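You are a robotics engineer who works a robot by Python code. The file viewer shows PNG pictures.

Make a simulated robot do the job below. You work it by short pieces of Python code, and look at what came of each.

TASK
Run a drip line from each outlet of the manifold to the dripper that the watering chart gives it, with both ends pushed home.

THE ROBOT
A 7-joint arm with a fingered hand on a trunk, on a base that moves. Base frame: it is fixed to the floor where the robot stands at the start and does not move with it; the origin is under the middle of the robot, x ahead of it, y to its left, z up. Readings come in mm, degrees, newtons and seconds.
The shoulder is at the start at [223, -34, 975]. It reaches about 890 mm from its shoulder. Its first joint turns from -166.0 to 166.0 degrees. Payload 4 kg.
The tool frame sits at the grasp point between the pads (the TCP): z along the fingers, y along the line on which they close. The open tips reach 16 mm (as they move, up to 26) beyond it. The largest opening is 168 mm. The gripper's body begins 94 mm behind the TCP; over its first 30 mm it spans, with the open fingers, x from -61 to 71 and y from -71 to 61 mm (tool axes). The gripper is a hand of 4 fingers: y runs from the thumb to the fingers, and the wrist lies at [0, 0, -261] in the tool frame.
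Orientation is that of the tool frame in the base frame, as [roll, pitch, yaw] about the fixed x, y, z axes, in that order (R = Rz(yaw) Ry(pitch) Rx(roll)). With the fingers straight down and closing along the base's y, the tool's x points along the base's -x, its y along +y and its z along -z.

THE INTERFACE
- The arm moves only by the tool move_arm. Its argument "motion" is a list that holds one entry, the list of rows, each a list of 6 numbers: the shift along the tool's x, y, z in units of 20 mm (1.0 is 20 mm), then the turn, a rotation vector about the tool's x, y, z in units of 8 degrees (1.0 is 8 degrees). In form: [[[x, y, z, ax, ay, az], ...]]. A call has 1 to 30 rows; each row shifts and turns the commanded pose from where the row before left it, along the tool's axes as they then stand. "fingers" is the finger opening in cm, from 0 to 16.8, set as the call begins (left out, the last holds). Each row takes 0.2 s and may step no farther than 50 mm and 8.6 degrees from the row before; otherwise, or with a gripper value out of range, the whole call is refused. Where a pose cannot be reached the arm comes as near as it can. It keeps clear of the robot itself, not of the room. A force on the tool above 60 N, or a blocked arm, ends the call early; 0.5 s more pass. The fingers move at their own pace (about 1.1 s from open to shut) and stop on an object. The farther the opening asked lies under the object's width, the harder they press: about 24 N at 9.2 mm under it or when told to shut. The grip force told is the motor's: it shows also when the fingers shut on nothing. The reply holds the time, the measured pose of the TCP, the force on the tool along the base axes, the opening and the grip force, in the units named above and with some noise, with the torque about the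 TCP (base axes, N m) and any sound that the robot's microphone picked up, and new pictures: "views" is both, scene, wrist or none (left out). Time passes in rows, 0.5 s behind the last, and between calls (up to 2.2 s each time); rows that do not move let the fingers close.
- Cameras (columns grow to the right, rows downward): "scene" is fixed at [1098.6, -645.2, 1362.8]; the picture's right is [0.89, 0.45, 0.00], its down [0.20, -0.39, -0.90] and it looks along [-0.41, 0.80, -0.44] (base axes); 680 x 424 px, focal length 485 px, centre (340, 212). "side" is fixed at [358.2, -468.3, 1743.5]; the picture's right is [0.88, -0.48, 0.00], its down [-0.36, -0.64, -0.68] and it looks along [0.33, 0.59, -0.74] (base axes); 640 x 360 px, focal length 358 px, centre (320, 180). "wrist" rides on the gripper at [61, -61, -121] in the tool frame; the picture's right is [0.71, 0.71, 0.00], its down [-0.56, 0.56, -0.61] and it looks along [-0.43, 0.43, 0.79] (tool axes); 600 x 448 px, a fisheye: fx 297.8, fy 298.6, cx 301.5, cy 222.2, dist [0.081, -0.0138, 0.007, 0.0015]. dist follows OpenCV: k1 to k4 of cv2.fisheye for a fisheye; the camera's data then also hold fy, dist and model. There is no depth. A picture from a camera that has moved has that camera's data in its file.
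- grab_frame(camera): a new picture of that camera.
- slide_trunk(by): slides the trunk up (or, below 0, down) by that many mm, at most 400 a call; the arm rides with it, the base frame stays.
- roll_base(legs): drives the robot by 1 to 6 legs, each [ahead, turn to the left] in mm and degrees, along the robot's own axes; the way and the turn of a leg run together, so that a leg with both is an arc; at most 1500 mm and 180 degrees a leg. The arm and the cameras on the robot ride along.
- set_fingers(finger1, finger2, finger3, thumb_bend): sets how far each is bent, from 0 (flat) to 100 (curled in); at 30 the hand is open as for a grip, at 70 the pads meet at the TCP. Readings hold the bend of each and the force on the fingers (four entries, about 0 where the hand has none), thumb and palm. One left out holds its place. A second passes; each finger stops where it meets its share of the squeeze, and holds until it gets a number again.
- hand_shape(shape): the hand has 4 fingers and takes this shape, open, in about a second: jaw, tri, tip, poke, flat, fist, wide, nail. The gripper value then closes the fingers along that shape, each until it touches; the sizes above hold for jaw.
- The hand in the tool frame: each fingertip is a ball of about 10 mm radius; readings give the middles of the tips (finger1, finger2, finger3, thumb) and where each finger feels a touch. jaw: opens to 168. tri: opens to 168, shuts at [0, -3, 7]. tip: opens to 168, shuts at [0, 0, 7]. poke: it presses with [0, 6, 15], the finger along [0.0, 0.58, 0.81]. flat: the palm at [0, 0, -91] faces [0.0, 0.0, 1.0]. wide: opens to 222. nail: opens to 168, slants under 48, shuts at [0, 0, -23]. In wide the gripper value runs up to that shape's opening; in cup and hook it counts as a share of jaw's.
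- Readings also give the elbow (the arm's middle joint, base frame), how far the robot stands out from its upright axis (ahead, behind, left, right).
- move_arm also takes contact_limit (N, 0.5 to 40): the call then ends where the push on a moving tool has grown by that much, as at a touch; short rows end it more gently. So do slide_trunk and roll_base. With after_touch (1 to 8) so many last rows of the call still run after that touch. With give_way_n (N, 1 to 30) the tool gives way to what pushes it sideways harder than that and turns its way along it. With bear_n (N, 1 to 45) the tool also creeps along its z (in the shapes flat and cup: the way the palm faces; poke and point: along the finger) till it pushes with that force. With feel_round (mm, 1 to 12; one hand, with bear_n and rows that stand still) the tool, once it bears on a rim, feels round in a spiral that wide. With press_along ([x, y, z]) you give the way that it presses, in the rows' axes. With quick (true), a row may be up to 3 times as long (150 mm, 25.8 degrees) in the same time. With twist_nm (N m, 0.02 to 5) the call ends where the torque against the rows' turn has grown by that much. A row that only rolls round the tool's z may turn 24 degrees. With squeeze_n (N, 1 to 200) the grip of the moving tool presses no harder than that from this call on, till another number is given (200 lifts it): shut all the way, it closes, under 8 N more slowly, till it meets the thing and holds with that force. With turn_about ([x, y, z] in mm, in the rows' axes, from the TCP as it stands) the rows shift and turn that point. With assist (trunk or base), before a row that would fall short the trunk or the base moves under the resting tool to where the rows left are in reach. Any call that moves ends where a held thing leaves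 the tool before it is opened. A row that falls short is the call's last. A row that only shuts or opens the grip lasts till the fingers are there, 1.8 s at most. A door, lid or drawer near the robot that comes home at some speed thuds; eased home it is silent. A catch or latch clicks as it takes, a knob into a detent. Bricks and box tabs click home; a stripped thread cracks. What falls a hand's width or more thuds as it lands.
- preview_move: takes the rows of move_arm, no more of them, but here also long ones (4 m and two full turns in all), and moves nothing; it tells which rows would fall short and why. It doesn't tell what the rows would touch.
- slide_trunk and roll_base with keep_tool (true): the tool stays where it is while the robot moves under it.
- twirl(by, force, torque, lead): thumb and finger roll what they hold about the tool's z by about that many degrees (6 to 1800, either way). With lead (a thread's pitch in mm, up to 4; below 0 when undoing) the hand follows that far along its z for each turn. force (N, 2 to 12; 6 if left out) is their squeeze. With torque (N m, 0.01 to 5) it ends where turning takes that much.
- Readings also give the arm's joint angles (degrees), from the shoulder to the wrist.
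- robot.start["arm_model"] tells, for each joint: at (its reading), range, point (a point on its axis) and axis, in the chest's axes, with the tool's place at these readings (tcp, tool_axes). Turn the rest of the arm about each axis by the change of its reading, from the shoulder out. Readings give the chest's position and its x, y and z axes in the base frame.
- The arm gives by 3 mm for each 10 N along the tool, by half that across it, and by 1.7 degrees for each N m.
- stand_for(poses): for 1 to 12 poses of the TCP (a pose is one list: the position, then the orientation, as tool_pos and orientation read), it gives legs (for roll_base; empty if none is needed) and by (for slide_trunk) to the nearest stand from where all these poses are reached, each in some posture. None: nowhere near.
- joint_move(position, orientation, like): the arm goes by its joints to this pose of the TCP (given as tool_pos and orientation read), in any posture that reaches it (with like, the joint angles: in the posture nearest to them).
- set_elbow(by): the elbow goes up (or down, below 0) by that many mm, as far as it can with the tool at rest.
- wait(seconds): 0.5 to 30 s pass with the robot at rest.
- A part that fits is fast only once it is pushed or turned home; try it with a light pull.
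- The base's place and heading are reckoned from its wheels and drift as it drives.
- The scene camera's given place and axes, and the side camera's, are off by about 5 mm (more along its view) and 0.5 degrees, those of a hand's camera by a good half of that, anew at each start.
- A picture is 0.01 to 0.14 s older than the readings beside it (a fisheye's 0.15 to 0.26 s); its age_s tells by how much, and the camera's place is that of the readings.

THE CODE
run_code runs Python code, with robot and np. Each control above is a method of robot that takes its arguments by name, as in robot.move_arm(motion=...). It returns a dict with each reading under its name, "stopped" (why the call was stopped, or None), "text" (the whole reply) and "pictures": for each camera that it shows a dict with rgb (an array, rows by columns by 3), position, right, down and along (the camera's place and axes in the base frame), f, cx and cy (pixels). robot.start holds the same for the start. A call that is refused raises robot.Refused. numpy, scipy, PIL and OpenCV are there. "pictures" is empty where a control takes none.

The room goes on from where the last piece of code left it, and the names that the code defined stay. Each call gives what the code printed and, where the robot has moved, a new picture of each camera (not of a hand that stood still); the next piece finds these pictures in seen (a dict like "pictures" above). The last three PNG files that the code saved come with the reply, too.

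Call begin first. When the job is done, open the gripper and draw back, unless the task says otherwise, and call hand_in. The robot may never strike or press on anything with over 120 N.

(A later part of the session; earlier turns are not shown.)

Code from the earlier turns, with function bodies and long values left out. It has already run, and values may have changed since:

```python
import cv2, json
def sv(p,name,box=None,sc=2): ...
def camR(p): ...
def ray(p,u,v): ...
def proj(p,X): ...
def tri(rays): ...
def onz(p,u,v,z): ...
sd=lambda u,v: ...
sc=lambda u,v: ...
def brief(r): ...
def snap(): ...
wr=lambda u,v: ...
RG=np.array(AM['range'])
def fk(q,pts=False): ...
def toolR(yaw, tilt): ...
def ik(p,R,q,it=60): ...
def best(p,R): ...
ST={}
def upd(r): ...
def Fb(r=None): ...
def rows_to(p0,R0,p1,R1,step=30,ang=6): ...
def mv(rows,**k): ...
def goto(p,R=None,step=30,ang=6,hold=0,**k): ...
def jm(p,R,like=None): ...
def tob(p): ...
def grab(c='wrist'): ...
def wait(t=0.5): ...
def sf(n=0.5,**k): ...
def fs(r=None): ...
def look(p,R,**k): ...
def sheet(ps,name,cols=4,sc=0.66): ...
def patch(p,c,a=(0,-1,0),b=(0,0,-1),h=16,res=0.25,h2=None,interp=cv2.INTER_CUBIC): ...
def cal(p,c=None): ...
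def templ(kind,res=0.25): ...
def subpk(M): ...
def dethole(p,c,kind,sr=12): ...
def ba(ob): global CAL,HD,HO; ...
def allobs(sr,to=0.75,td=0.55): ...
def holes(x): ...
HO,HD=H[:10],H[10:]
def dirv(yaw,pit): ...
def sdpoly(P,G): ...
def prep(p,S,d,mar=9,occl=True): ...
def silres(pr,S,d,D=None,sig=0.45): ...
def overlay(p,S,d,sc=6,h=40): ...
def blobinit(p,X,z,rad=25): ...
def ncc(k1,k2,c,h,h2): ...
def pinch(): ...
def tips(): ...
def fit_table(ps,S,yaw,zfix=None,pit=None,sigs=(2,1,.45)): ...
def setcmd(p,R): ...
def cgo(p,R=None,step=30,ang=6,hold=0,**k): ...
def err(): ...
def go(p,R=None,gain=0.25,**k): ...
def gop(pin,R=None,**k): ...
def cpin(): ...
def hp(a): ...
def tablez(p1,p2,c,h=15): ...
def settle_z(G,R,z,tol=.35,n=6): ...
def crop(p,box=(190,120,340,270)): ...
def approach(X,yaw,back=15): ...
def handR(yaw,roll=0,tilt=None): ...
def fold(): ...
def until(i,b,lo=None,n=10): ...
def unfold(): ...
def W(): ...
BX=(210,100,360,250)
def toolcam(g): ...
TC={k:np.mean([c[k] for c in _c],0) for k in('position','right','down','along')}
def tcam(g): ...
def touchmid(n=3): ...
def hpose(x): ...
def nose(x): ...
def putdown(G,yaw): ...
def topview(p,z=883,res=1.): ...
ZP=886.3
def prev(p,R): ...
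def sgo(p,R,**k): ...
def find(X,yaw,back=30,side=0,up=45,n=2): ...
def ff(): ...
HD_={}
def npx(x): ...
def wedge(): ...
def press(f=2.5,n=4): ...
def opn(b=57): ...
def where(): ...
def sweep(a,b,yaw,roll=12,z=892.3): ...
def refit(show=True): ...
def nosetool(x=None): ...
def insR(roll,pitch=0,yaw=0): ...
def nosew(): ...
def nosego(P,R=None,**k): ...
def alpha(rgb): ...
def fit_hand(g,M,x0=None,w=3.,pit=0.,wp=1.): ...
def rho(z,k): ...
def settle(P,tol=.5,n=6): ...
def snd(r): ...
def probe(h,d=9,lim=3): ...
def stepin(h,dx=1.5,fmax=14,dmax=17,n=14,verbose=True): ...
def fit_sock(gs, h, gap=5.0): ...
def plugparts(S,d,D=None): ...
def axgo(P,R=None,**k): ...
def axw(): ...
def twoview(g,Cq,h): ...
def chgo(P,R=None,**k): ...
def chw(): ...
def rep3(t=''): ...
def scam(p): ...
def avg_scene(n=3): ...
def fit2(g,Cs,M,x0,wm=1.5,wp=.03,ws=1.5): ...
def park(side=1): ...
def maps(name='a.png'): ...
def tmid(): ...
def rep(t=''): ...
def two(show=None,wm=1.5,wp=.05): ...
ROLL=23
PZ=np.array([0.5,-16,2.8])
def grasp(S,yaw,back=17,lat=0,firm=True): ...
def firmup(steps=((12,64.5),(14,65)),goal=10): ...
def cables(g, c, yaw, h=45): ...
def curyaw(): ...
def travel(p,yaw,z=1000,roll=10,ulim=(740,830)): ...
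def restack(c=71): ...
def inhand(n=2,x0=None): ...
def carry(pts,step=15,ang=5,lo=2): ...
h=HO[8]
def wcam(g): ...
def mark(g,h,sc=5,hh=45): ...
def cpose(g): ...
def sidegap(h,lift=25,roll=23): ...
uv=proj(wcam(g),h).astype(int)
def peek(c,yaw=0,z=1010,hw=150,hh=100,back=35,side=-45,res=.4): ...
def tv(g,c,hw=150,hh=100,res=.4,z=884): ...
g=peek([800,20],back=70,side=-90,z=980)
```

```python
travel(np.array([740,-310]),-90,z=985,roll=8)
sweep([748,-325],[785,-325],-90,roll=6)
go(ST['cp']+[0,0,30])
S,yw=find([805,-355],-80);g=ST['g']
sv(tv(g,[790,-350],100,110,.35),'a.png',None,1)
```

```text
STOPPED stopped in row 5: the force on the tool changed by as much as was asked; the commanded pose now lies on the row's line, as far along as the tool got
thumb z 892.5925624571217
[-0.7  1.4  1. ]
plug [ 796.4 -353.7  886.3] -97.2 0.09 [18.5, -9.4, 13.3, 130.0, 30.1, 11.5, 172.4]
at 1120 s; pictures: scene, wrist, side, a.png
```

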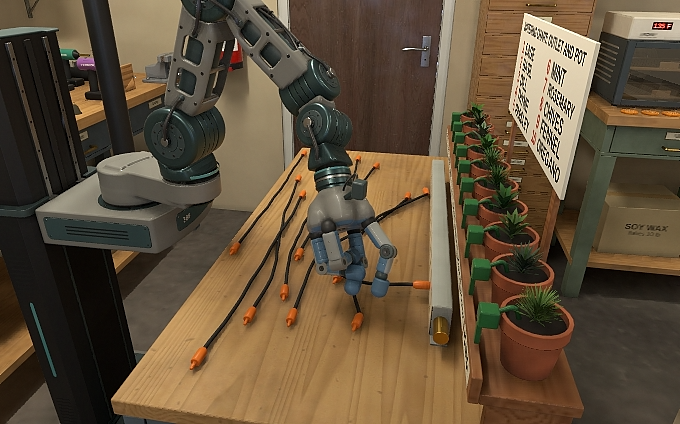

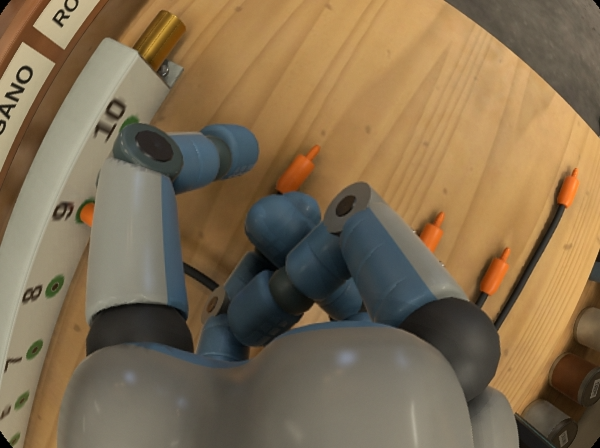

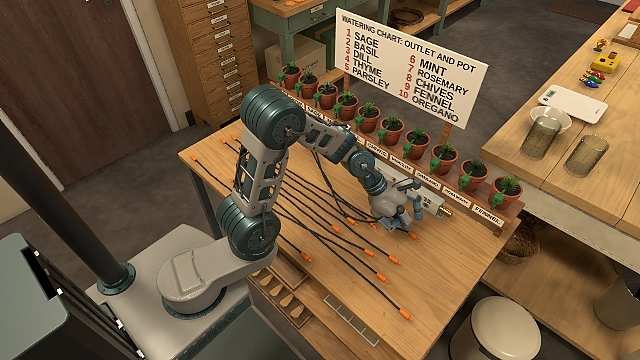

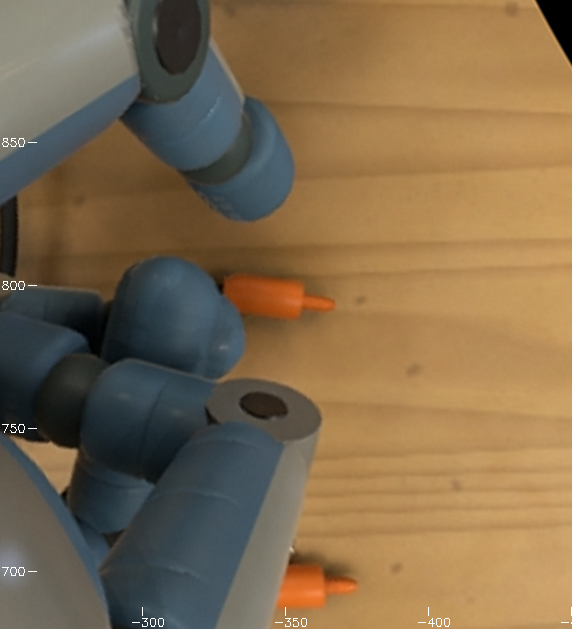

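```python
ok=grasp(S,yw,firm=False)
if ok:
    carry([([798,-400,903],-88,23),([812,-518,903],-80,23)])
    putdown([812,-518],-80)
    go(ST['cp']+[0,0,80]);travel(np.array([740,-330]),-30,z=1050);Cs,Ss=maps()
```

```text
STOPPED stopped in row 6: the force on the tool changed by as much as was asked; the commanded pose now lies on the row's line, as far along as the tool got
down F [0.3 0.1 2.6] ff (0.0, 0.0) tips [[3.5, -0.7, -6.4], [0.4, -39.6, 6.1]] z [893.8 897.7] touch [None, None]
too high
F [ 0.3 -0.5  2.3] contact at [ 788.  -289.1] fence [ 781.7 -332.4  893.8]
at 1129 s; pictures: scene, wrist, side
```

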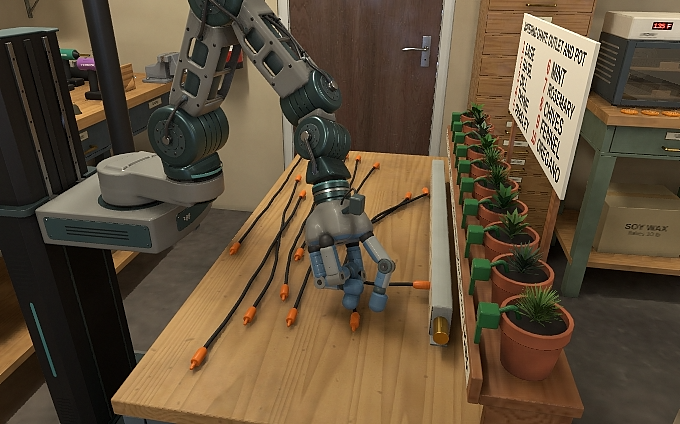

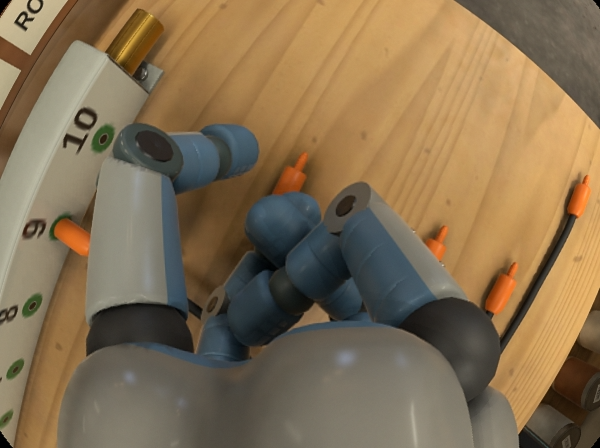

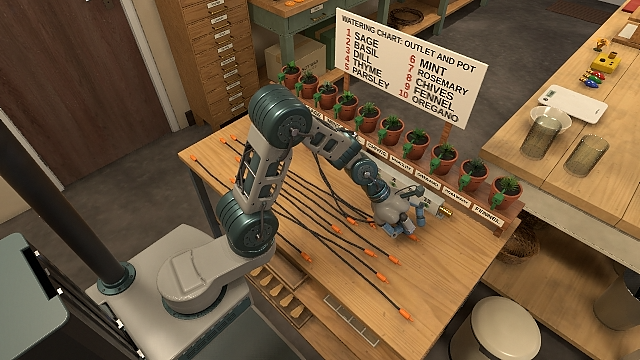

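```python
def ppatch(g,S,yaw,res=.5):
    # rectified view in the plug's frame: up = plug's direction, left = plug's left; centre 20 mm behind the shoulder
    d=dirv(yaw,0);l=np.array([-d[1],d[0],0]);c=np.r_[S[:2],883]-20*d
    return patch(wcam(g),c,a=-l,b=-d,h=100,h2=70,res=res).copy()
def darkruns(P,row,res=.5):
    q=P[row-3:row+4].astype(float).mean(0);v=q[:,0];dark=(v<85)&(q[:,2]>v*.62)&(q[:,2]<v*1.2+3)&(v>8)
    n,lab=cv2.connectedComponents(dark.astype(np.uint8)[None])
    return [(round(100-np.flatnonzero(lab[0]==i).mean()*res,1),(lab[0]==i).sum()*res) for i in range(1,n) if (lab[0]==i).sum()*res>=2.5]
def survey(X,yaw,back=88,up=70,side=-5,n=2):
    X=np.r_[X[:2],ZP]
    for i in range(n):
        d=dirv(yaw,0);l=np.array([-d[1],d[0],0])
        sgo(X-back*d+side*l+[0,0,up],handR(yaw,ROLL));wait(.5);g=grab()
        b=blobinit(cal(g),X-12*d,ZP,28)
        x,e=fit_table([g],b[1]+11*d,yaw,zfix=ZP,sigs=(3,1.5,.45));dd=np.linalg.norm(x[:2]-X[:2]);dy=abs(x[3]-yaw);X,yaw=x[:3],x[3]
        if dd<15 and dy<15: break
    P=ppatch(g,X,yaw);own=0;offs={}
    for s_ in (33,43,53,63,73):
        rr=darkruns(P,int((70-20+s_)/.5));c=[a for a,w in rr if abs(a-own)<8 and w<11]
        if c: own=min(c,key=lambda a:abs(a-own));offs[s_]=own
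    hy=yaw
    for s_,o in offs.items(): hy=max(hy,yaw+np.degrees(np.arctan2(-o-1.5,s_-17)))
    d=dirv(yaw,0);l=np.array([-d[1],d[0],0]);G=X-17*d;dh=dirv(hy,0);lh=np.array([-dh[1],dh[0],0])
    def px(Q): q=Q-(X-20*d);return (int((100-q@l)/.5),int((70-q@d)/.5))
    for a0,a1,l0,l1 in((8,-55,-6,-23),(12,-8,14,34),(15,-15,-65,-88)):
        cv2.polylines(P,[np.array([px(G+a*dh+b_*lh) for a,b_ in((a0,l0),(a0,l1),(a1,l1),(a1,l0))],np.int32)],True,(0,255,255),1)
    print('survey',X,round(yaw,1),round(e,2),'cable',offs,'hand yaw',round(hy,1));ST['P']=P;ST['g']=g
    return X,yaw,hy
def grasp2(S,yaw,hy,**k):
    G=S-17*dirv(yaw,0);return grasp(G+17*dirv(hy,0),hy,firm=False,**k)
go(ST['cp']+[0,0,40])
S,yw,hy=survey(S,-88);sv(ST['P'],'a.png',None,2)
```

```text
survey [ 790.  -354.7  886.3] -86.3 0.12 cable {33: np.float64(0.5), 43: np.float64(-1.0), 53: np.float64(-2.2), 63: np.float64(-3.5), 73: np.float64(-4.2)} hand yaw -83.5
at 1132 s; pictures: scene, wrist, side, a.png
```

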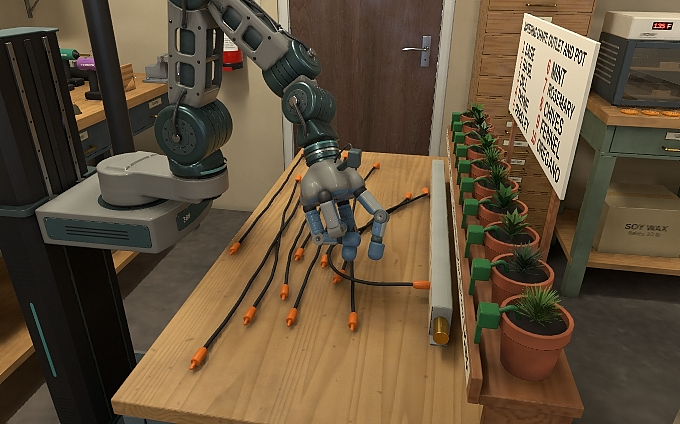

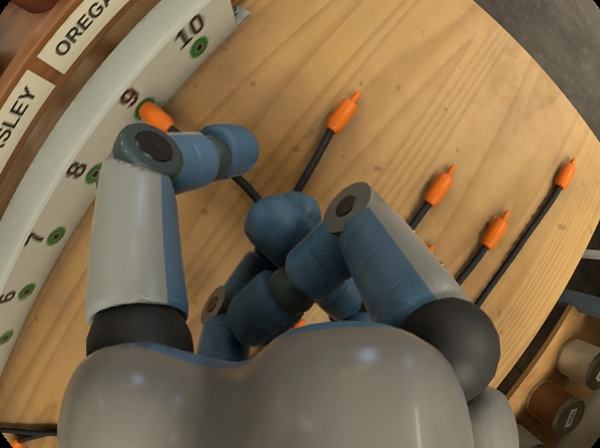

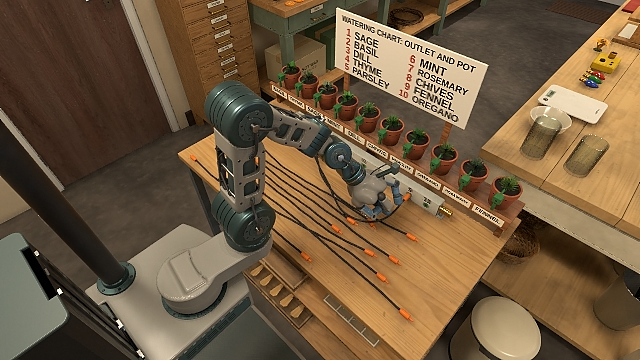

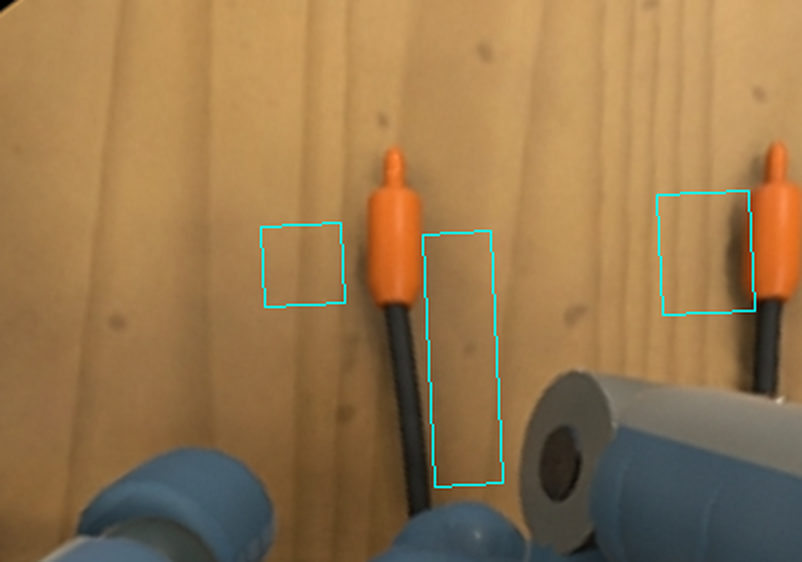

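```python
ok=grasp2(S,yw,hy)
if ok:
    carry([([795,-400,903],-85,23),([812,-518,903],-80,23)])
    putdown([812,-518],-80)
    go(ST['cp']+[0,0,80]);travel(np.array([740,-330]),-30,z=1050);Cs,Ss=maps()
```

```text
STOPPED stopped in row 7: the force on the tool changed by as much as was asked; the commanded pose now lies on the row's line, as far along as the tool got
down F [0.8 0.1 2.3] ff (4.1, 0.0) tips [[3.8, -0.1, -6.4], [0.4, -39.6, 6.1]] z [891.3 895.2] touch [[-3.0, 3.2, -6.0], None]
shut F [-0.1  1.3  7.4] ff (3.6, 11.5) tips [[3.2, -0.3, -5.2], [0.2, -26.4, 8.0]] z [891.4 890.1] touch [[1.5, -5.0, -0.8], [-4.2, -24.8, 15.4]]
up F [-0.4  0.5 -0.1] ff (5.2, 4.5) tips [[2.8, -0.6, -5.4], [-0.8, -24.8, 7.7]] z [901.5 898.9] touch [[2.2, -5.2, 0.5], [-0.2, -17.7, 7.8]]
[ 795 -400  903] -85 (5.0, 4.5) [  1.1 -12.1   4. ]
[ 812 -518  903] -80 (5.0, 4.4) [  1.3 -11.3   3.6]
STOPPED stopped in row 8: the force on the tool changed by as much as was asked; the commanded pose now lies on the row's line, as far along as the tool got
at 1158 s; pictures: scene, wrist, side, a.png
```

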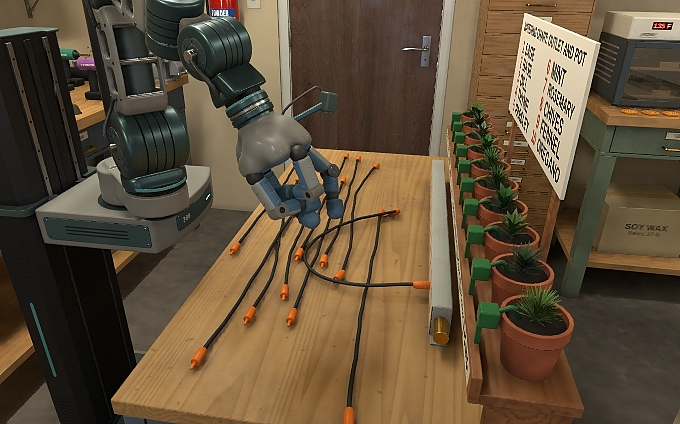

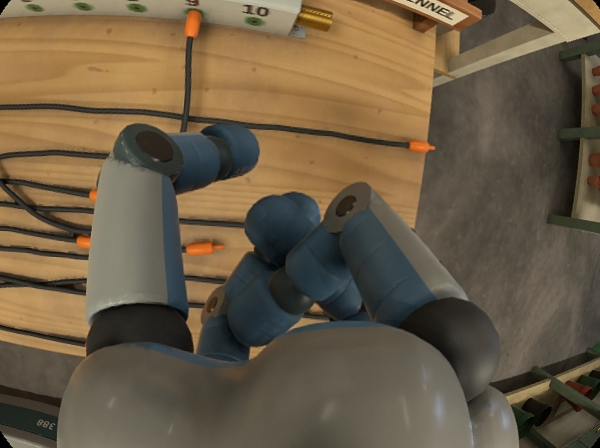

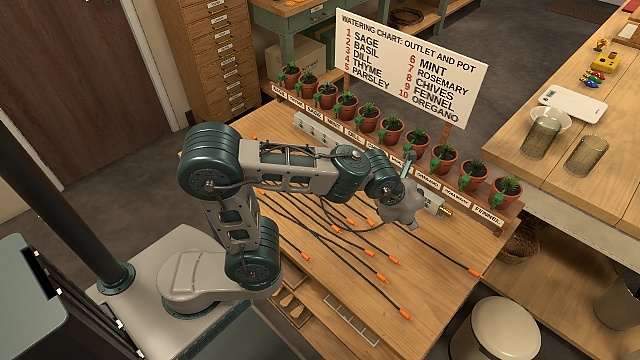

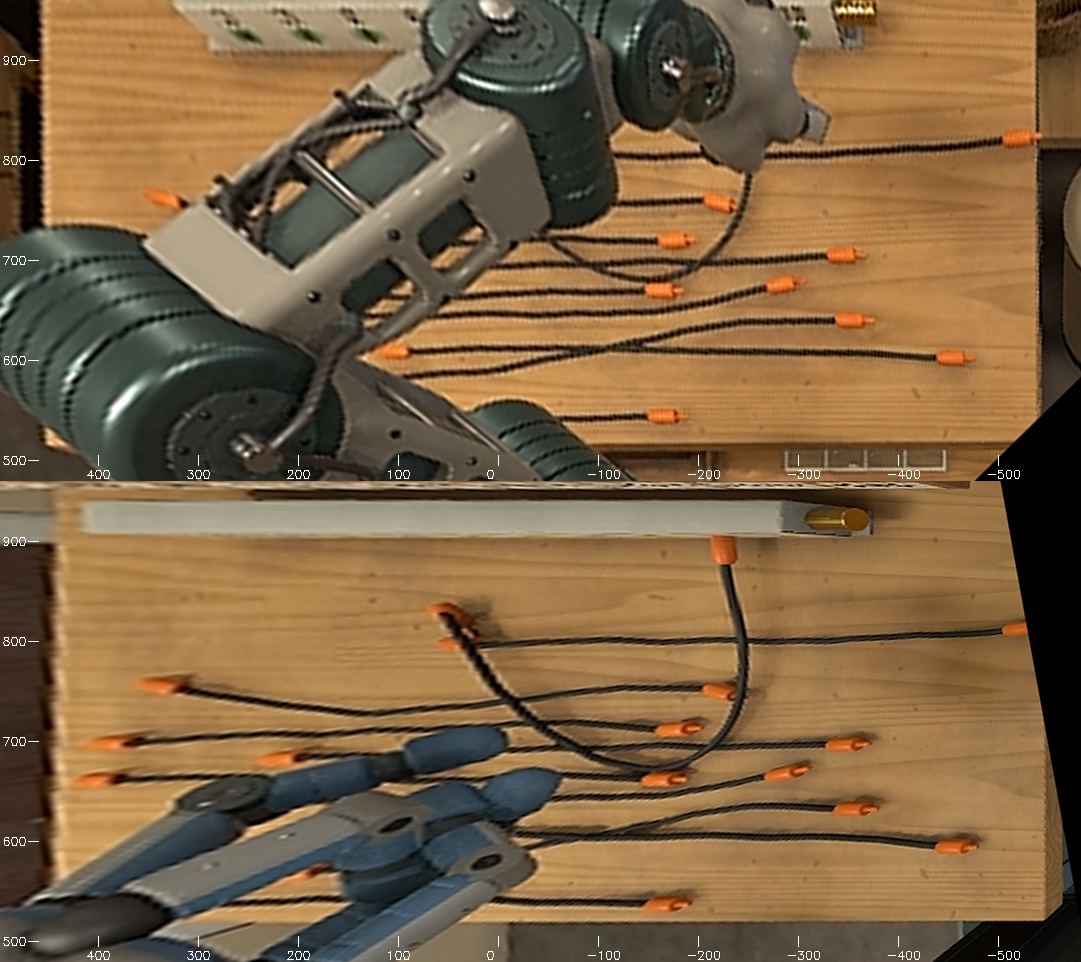

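```python
g=peek([810,30],yaw=20,back=75,side=-20,z=975);C=scam(grab('scene'));uv=proj(C,[810,30,890]).astype(int)
sv(tv(g,[810,20],100,80,.25),'a.png',None,1);sv(C,'b.png',(uv[0]-50,uv[1]-25,uv[0]+35,uv[1]+30),10)
```

```text
at 1163 s; pictures: scene, wrist, side, a.png, b.png
```

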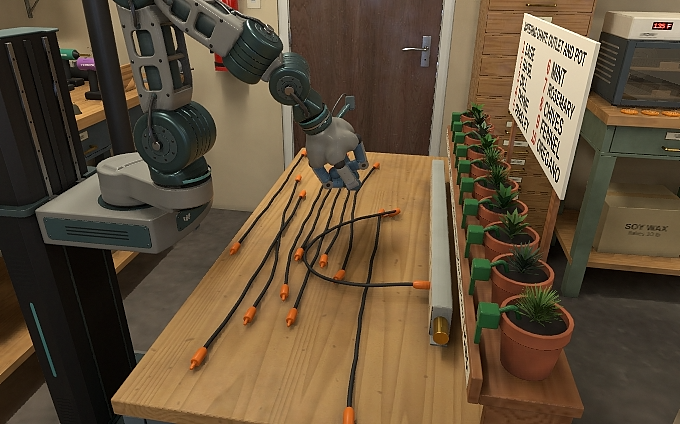

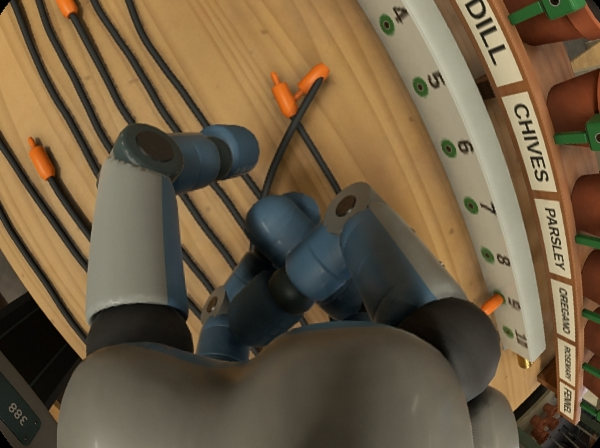

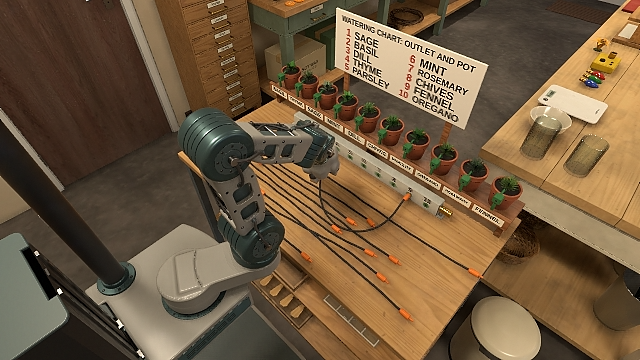

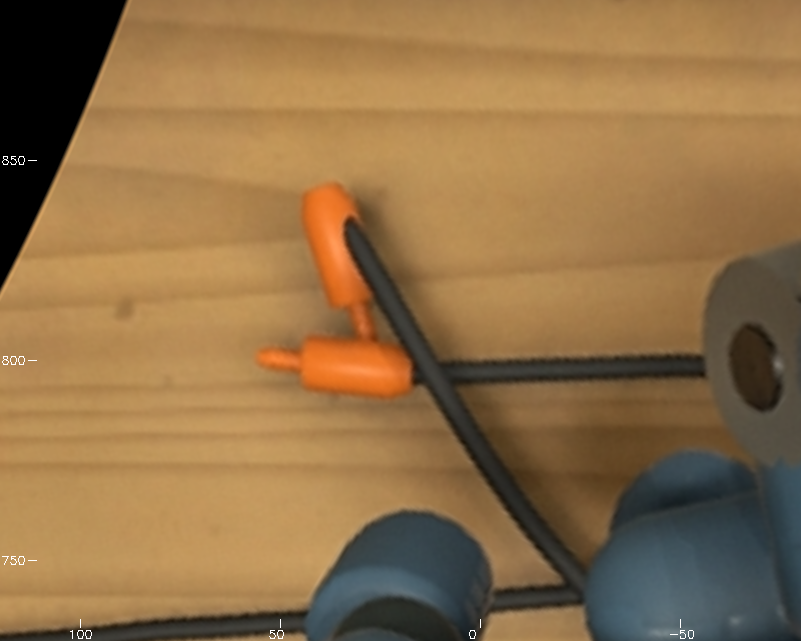

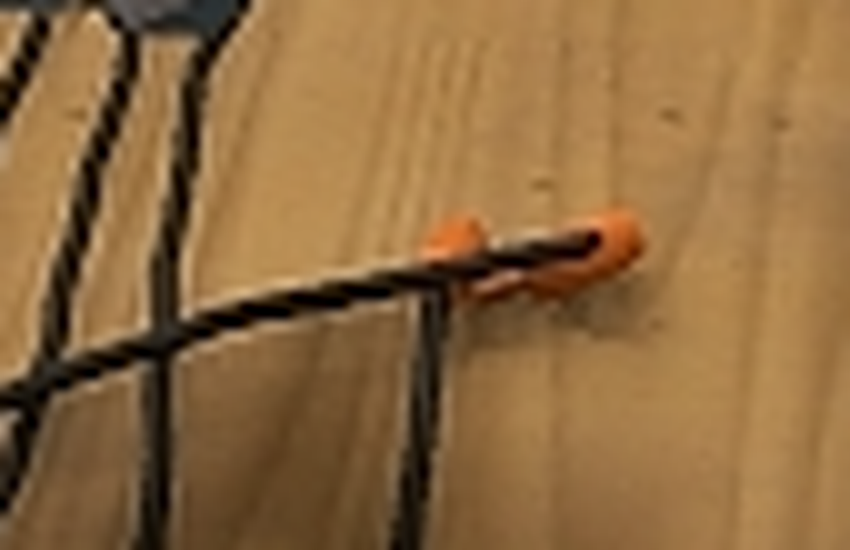

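```python
def sweep(a,b,yaw,roll=6,up=35,step=5):
    R=handR(yaw,roll);t=tips()[3]
    go(np.r_[a,935]-R@t,R);go(np.r_[a,898]-R@t,R);quiet(lambda:go(np.r_[a,885]-R@t,R,step=2,contact_limit=1.5,gain=0));z=(ST['cp']+R@t)[2]+.3;print('thumb z',W()[1,2].round(1),z.round(1))
    for q in np.atleast_2d(b): go(np.r_[q,z]-R@t,R,step=step,gain=0)
    print(Fb());go(ST['cp']+[0,0,up])
import io,contextlib
def quiet(f):
    with contextlib.redirect_stdout(io.StringIO()): return f()
sweep([820,-30],[775,-35],30)
g=peek([810,30],yaw=20,back=75,side=-20,z=975)
sv(tv(g,[800,40],130,100,.3),'a.png',None,1)
```

```text
thumb z 893.0 893.3
[-0.4 -0.2  0.3]
at 1172 s; pictures: scene, wrist, side, a.png
```

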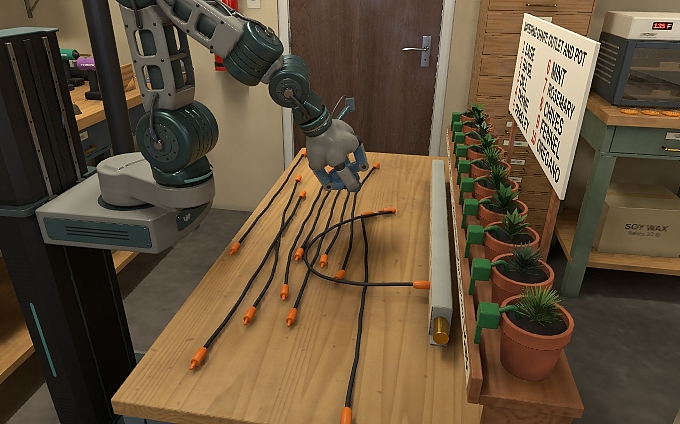

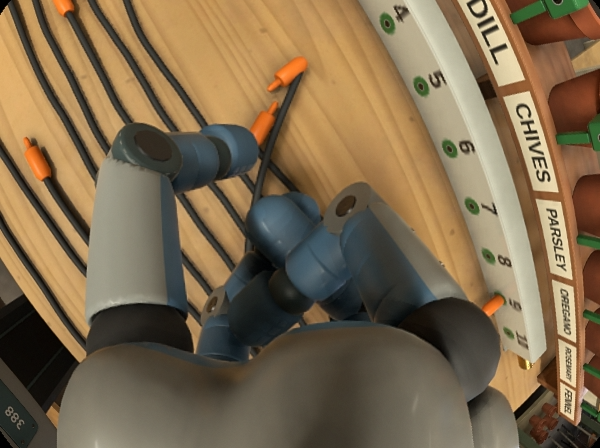

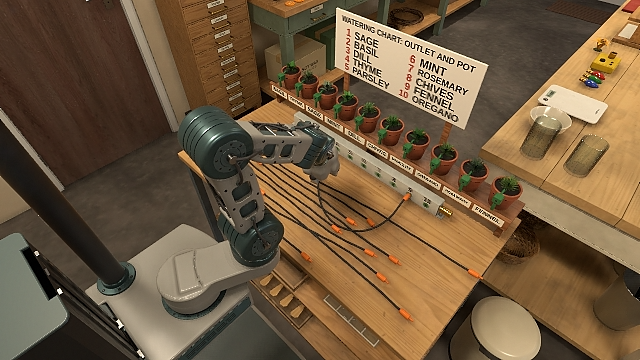

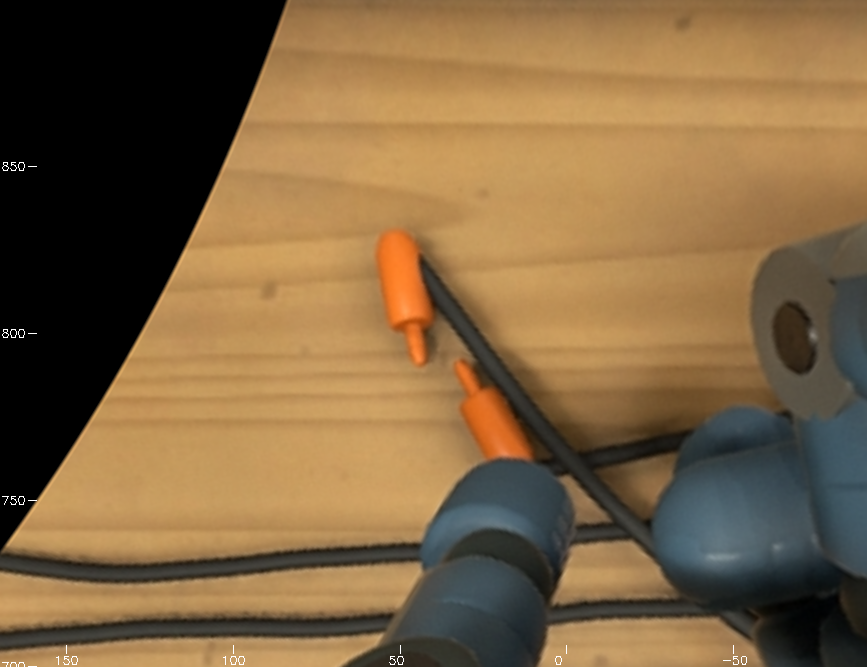

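```python
travel(np.array([790,-430]),-80,z=990,roll=15)
S,yw,hy=survey([812,-535],-82);sv(ST['P'],'a.png',None,1.5)
ok=grasp2(S,yw,hy)
if ok: inhand();rep3()
```

```text
survey [ 810.1 -538.   886.3] -84.8 0.1 cable {33: np.float64(0.8), 43: np.float64(1.0), 53: np.float64(1.5), 63: np.float64(2.0), 73: np.float64(2.8)} hand yaw -84.8
STOPPED stopped in row 7: the force on the tool changed by as much as was asked; the commanded pose now lies on the row's line, as far along as the tool got
down F [0.9 0.7 2.5] ff (3.8, 0.0) tips [[3.1, -0.2, -5.6], [-0.7, -39.2, 5.8]] z [890.6 894.9] touch [[-2.8, 2.8, -6.5], None]
shut F [0.8 2.  7.7] ff (3.6, 10.4) tips [[3.0, 0.4, -5.1], [-0.9, -26.4, 8.1]] z [891.9 890.4] touch [[1.0, -5.4, -0.1], [-3.8, -24.4, 16.5]]
up F [-0.1 -0.1 -0. ] ff (4.5, 3.9) tips [[3.0, 0.4, -5.1], [-0.9, -26.4, 8.1]] z [900.7 898.8] touch [[1.2, -4.7, 1.5], [0.2, -18.3, 8.5]]
in hand [ 2.7 12.8  1.1 -2.6 -0.3 14.5] 0.15 M [  0.6 -11.1   4.3] nose [29.1 11.6  0.9] ff (4.6, 3.8)
 F [-0.2  0.2 -0.3] [87.0, 77.0, 64.0] ff [0.  4.6 3.8] tips [[-0.3, -17.5, -26.5], [3.0, 0.4, -5.1], [-0.9, -26.4, 8.1]] touch [None, [1.4, -4.3, 0.3], [0.4, -17.7, 7.7]]
at 1192 s; pictures: scene, wrist, side, a.png
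```

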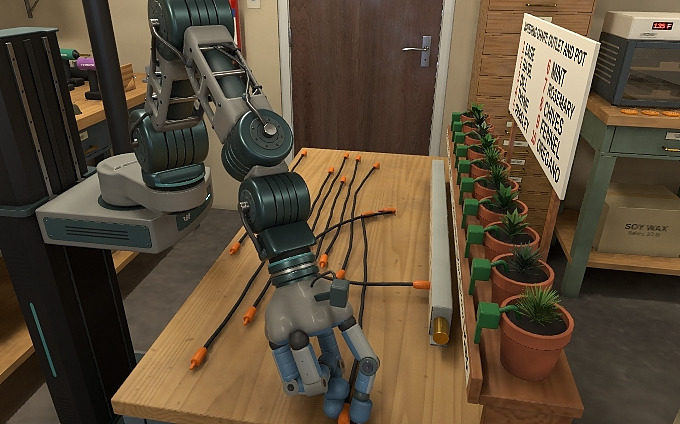

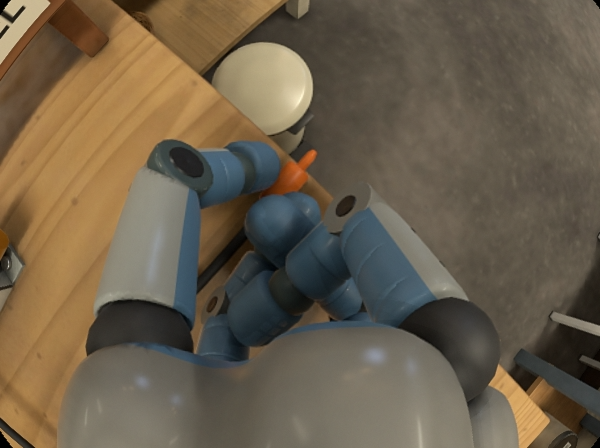

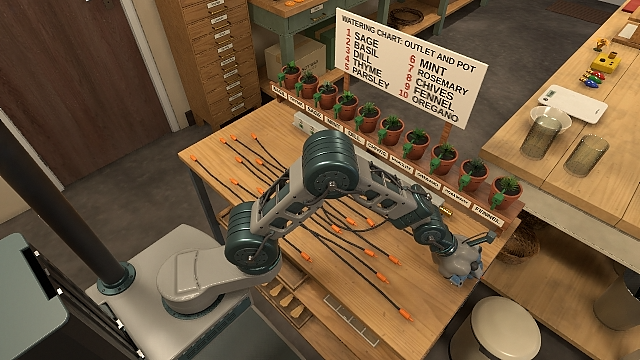

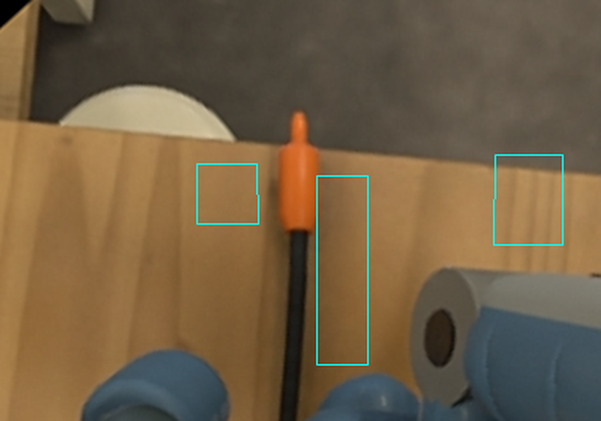

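```python
carry([([818,-500,901],-75,23)]);quiet(lambda:putdown([818,-500],-75))
def grasp(S,yaw,back=17,lat=0,roll=None,fz=3,fence=78,shut=(60.5,62,63.5),lift=12,tilt=None,**k):
    roll=ROLL if roll is None else roll
    R=handR(yaw,roll,tilt);d=dirv(yaw,0);G=S-back*d+lat*np.array([-d[1],d[0],0])
    sgo([G[0],G[1],915],R,squeeze_n=10)
    upd(robot.set_fingers(finger3=fence,thumb_bend=57));t0=tips()[2]
    sgo([G[0],G[1],897],R)
    quiet(lambda:gop([G[0],G[1],884],R,step=2,contact_limit=2,gain=0));wait(.5)
    press(fz);a=(Fb()[2].round(1),ff(),W()[:,2].round(1))
    if W()[0,2]>892.3 or ff()[0]<.5: print('too high',a);where();go(ST['cp']+[0,0,25]);return False
    for b in shut: upd(robot.set_fingers(thumb_bend=b))
    b_=(Fb()[2].round(1),ff(),W()[:,2].round(1))
    r=go(ST['cp']+[0,0,lift],gain=0,step=4);wait(.5);print('fence0',t0,'down',*a,'shut',*b_,'up',ff(),tips()[2:].tolist(),ST['r']['bend'])
    if min(ff())<1.5: print('no hold');return False
    return True
def setdown(roll=None):
    c=cpin();quiet(lambda:gop([c[0],c[1],883],step=2,contact_limit=1.5,gain=0));go(ST['cp']+[0,0,1],gain=0);upd(robot.set_fingers(thumb_bend=57));wait(.5);go(ST['cp']+[0,0,30],step=10)
res=[]
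for kw in (dict(roll=23,fence=78.5),dict(roll=26,fence=78.5),dict(roll=23,fence=80),dict(roll=26,fence=77)):
    S,yw=quiet(lambda:find([823,-517],-75,n=1));print(kw,S,yw)
    if grasp(S,yw,**kw): inhand(4)
    setdown()
```

```text
[ 818 -500  901] -75 (4.6, 3.9) [  0.8 -11.5   5.2]
{'roll': 23, 'fence': 78.5} [ 818.7 -516.3  886.3] -81.77050113896352
fence0 [ 2.9  0.3 -5.2] down 2.7 (2.8, 0.0) [891.6 897.1] shut 4.8 (7.1, 11.0) [893.1 891.6] up (7.4, 6.8) [[3.8, -0.5, -3.1], [-0.3, -26.2, 7.7]] [100.0, 88.0, 77.0, 63.0]
in hand [ 4.3 12.9  0.7  0.4 -0.2 14.9] 0.13 M [  1.5 -12.4   6. ] nose [31.2 13.1  0.5] ff (7.4, 6.8)
{'roll': 26, 'fence': 78.5} [ 817.6 -516.6  886.3] -83.68747270010098
fence0 [ 3.1  0.  -4.8] down 2.7 (2.7, 0.0) [891.1 896.9] shut 2.9 (5.6, 7.8) [891.3 891. ] up (6.3, 5.7) [[5.0, 0.2, -4.5], [-0.4, -25.7, 7.8]] [100.0, 88.0, 77.0, 63.0]
in hand [ 2.6 12.5  1.4 -0.  -0.3 17.2] 0.15 M [  0.5 -12.1   4.4] nose [31.8 12.5  1.2] ff (6.3, 5.8)
{'roll': 23, 'fence': 80} [ 815.2 -517.9  886.3] -84.81526444063326
fence0 [ 4.7 -0.7 -5.5] down 3.0 (3.7, 0.0) [891.2 892.9] shut 7.6 (3.2, 8.1) [893.3 890.5] up (7.4, 6.1) [[4.9, -0.2, -6.4], [0.3, -24.6, 6.3]] [100.0, 88.0, 78.0, 63.0]
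in hand [ 1.5 11.3  2.9 -1.5 -0.5 16.6] 0.16 M [  0.5 -11.1   2. ] nose [29.9 10.6  2.7] ff (7.4, 6.0)
{'roll': 26, 'fence': 77} [ 812.5 -517.5  886.3] -86.48083148383284
fence0 [ 3.   0.  -3.3] down 3.6 (4.4, 0.1) [890.7 898. ] shut 4.5 (8.1, 7.9) [890.2 890.4] up (8.2, 7.6) [[3.6, -0.8, -4.2], [0.0, -25.2, 7.3]] [100.0, 88.0, 77.0, 63.0]
in hand [ 3.6 12.8  0.9 -0.1 -0.3 14.7] 0.15 M [  1.1 -12.    5.2] nose [30.1 12.7  0.8] ff (8.2, 7.7)
at 1277 s; pictures: scene, wrist, side
```

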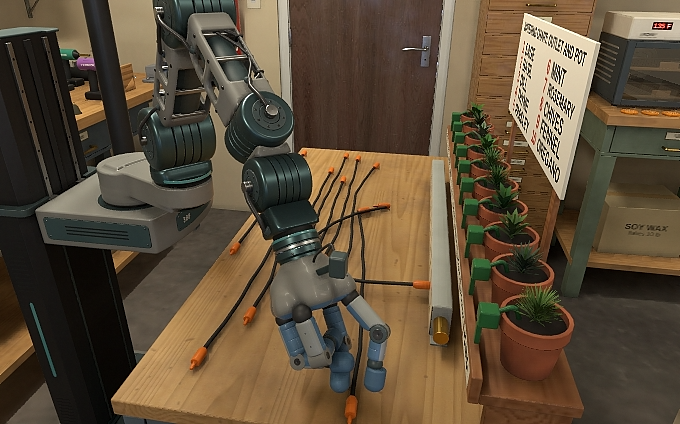

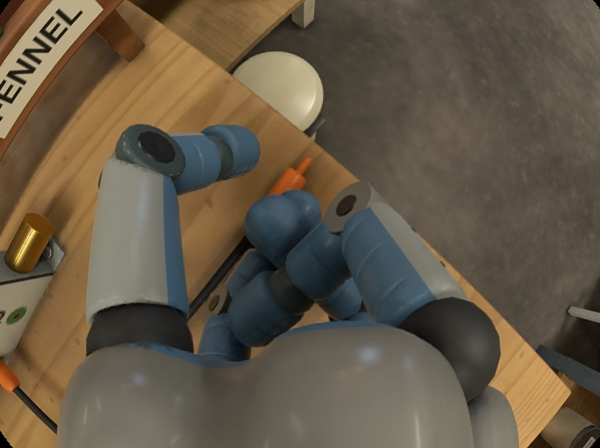

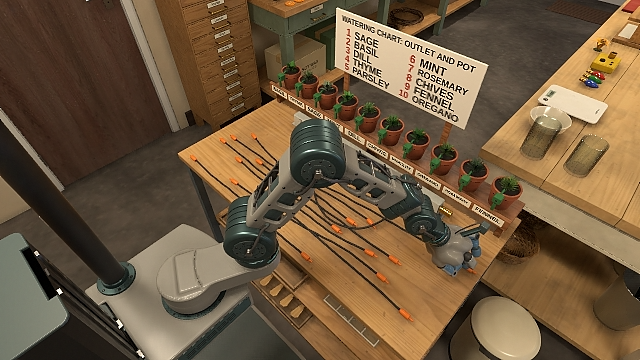

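```python
S,yw=quiet(lambda:find([812,-517],-85,n=1));print(S,yw)
h=HD[9]
if grasp(S,yw,roll=25,fence=80):
    inhand(3)
    carry([([815,-495,925],-70,24),([825,-490,970],-45,23),([850,-480,1005],-18,23),([893,h[1],1021],0,23)])
    inhand(3,HD_['x']);x_w=HD_['x'].copy();two();print(nosew()-h)
    g=HD_['g'];print(dethole(wcam(g),h,'d',6),dethole(cal(g),h,'d',6));sheet(HD_['ims'],'a.png',2,1.5)
```

```text
[ 812.7 -518.5  886.3] -86.96889016092514
fence0 [ 4.4 -0.3 -4.7] down 2.7 (3.5, 0.0) [890.7 894. ] shut 5.3 (3.8, 6.8) [891.7 891.2] up (5.4, 4.4) [[5.8, -0.5, -5.6], [-0.4, -25.9, 6.6]] [100.0, 88.0, 78.0, 62.0]
in hand [ 1.1 12.1  3.4  0.5 -0.4 16.8] 0.14 M [  0.4 -11.7   1.6] nose [29.8 12.3  3.2] ff (5.4, 4.3)
[ 815 -495  925] -70 (5.3, 4.3) [  0.7 -11.4   2.1]
[ 825 -490  970] -45 (5.6, 4.5) [  0.5 -11.7   1.7]
[ 850 -480 1005] -18 (5.3, 4.6) [  0.  -11.8   1.8]
Traceback (most recent call last):
  File "code98", line 5, in <module>
    carry([([815,-495,925],-70,24),([825,-490,970],-45,23),([850,-480,1005],-18,23),([893,h[1],1021],0,23)])
    ~~~~~^^^^^^^^^^^^^^^^^^^^^^^^^^^^^^^^^^^^^^^^^^^^^^^^^^^^^^^^^^^^^^^^^^^^^^^^^^^^^^^^^^^^^^^^^^^^^^^^^^^
  File "code78", line 3, in carry
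    r=sgo(p_,handR(y,ro),step=step,ang=ang);print(np.round(p_),y,ff(),tmid())
  File "code43", line 8, in sgo
    if not t.startswith('every row'): raise Exception('reach: '+t)
                                      ^^^^^^^^^^^^^^^^^^^^^^^^^^^^
Exception: reach: would fall short: row 1, 2 (row 1: the arm can't take that pose from this posture; short by 16.0 mm and 5.0 degrees; no clear posture reaches the last pose from here; it does with the base 200.0 mm ahead and 0.0 to the left; it does with the tool turned by [-7.0, -10.0, -9.0] degrees about the base axes; with assist the robot looks for a place from which the rows are in reach)
at 1296 s; pictures: scene, wrist, side
```

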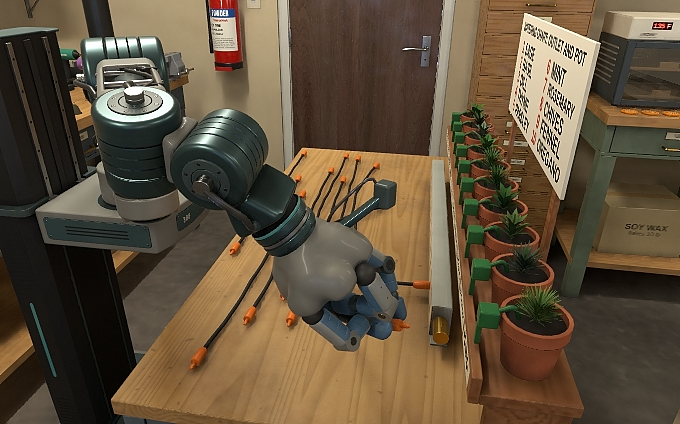

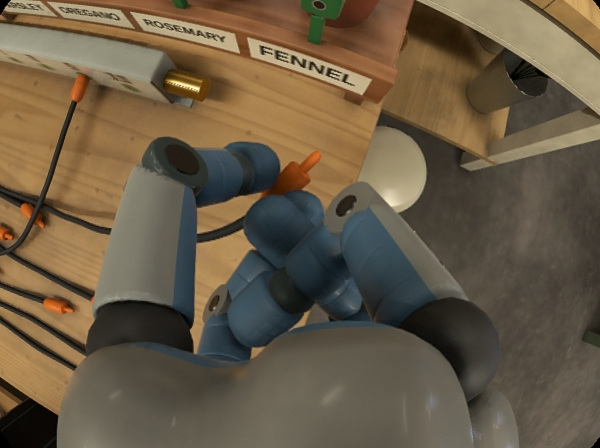

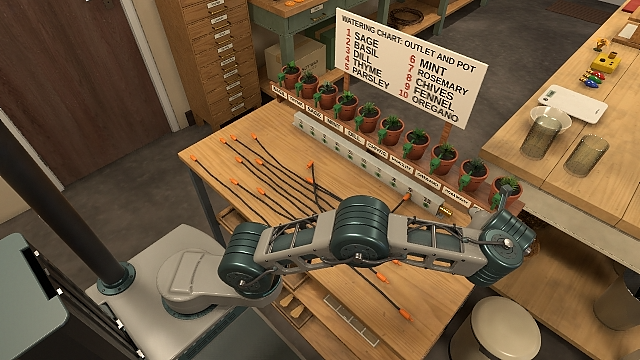

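```python
print(ST['r']['joint angles'],ff(),RG.T)
for ro in (15,10,5,0,-5,-10):
    for u_ in (893,932): print(ro,u_,prev([u_,h[1],1021],handR(0,ro))[:150])
inhand(2,HD_['x'])
```

```text
[51.4, 5.9, 47.5, 57.5, -56.6, 46.3, 109.6] (5.3, 4.6) [[-164. -135.  -84.    2.  -84. -115. -172.]
 [ 164.  135.  118.  147.   84.  115.  172.]]
15 893 would fall short: row 1, 2 (row 1: the arm can't take that pose from this posture; short by 12.0 mm and 5.0 degrees; no clear posture reaches the last
15 932 would fall short: row 1, 2 (row 1: the arm can't take that pose from this posture; short by 27.0 mm and 6.0 degrees; no clear posture reaches the last
10 893 would fall short: row 2, 3 (row 2: the arm can't take that pose from this posture; short by 16.0 mm and 6.0 degrees; no clear posture reaches the last
10 932 would fall short: row 1, 2, 3 (row 1: the arm can't take that pose from this posture; short by 8.0 mm and 2.0 degrees; no clear posture reaches the la
5 893 would fall short: row 3 (row 3: the arm can't take that pose from this posture; short by 13.0 mm and 6.0 degrees; no clear posture reaches the last po
5 932 would fall short: row 2, 3 (row 2: the arm can't take that pose from this posture; short by 30.0 mm and 8.0 degrees; no clear posture reaches the last
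0 893 every row is in reach
0 932 would fall short: row 2, 3 (row 2: the arm can't take that pose from this posture; short by 9.0 mm and 2.0 degrees; no clear posture reaches the last 
-5 893 every row is in reach
-5 932 every row is in reach
-10 893 every row is in reach
-10 932 every row is in reach
in hand [ 2.1 11.7  3.1 -6.6 -0.6 14.8] 0.19 M [  1.1 -11.8   2.4] nose [28.6  8.6  2.8] ff (5.7, 4.6)
at 1301 s; pictures: scene, wrist, side
```

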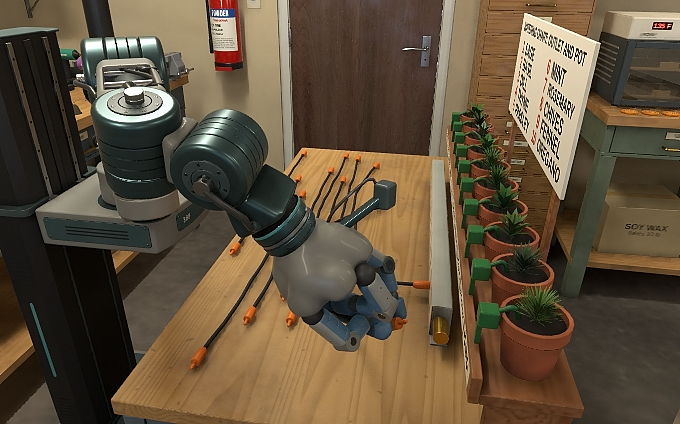

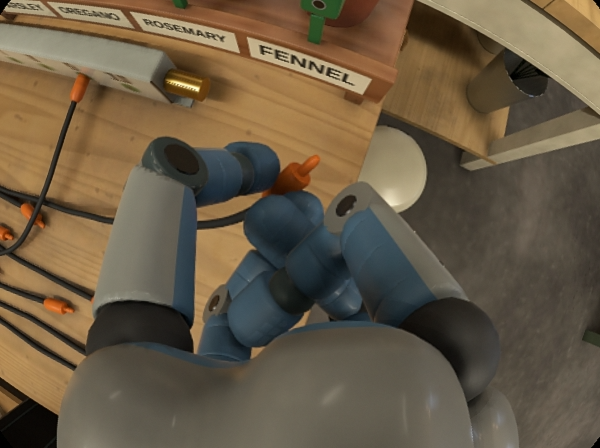

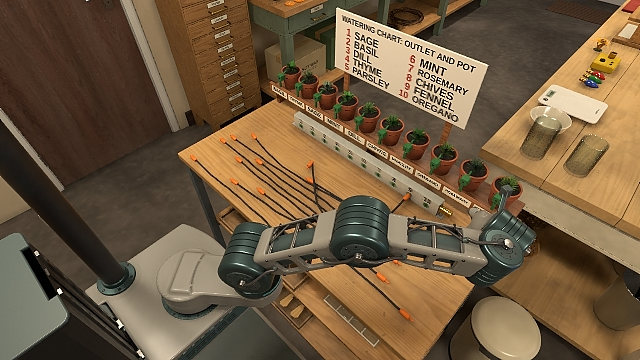

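```python
g=grab();C=scam(grab('scene'));uv=proj(C,pinch()).astype(int);sv(C,'a.png',(uv[0]-45,uv[1]-35,uv[0]+45,uv[1]+35),8)
carry([([830,-480,950],-40,20),([820,-480,910],-60,23)],step=25,ang=6,lo=0)
g2=grab();setdown();sheet([crop(g,BX),crop(g2,BX)],'b.png',2,3)
go(ST['cp']+[0,0,60]);Cs,Ss=maps('c.png')
```

```text
[ 830 -480  950] -40 (5.2, 4.2) [  1.1 -11.7   1.4]
[ 820 -480  910] -60 (4.6, 3.6) [  0.8 -11.1   2. ]
at 1311 s; pictures: scene, wrist, side, a.png, b.png, c.png
```

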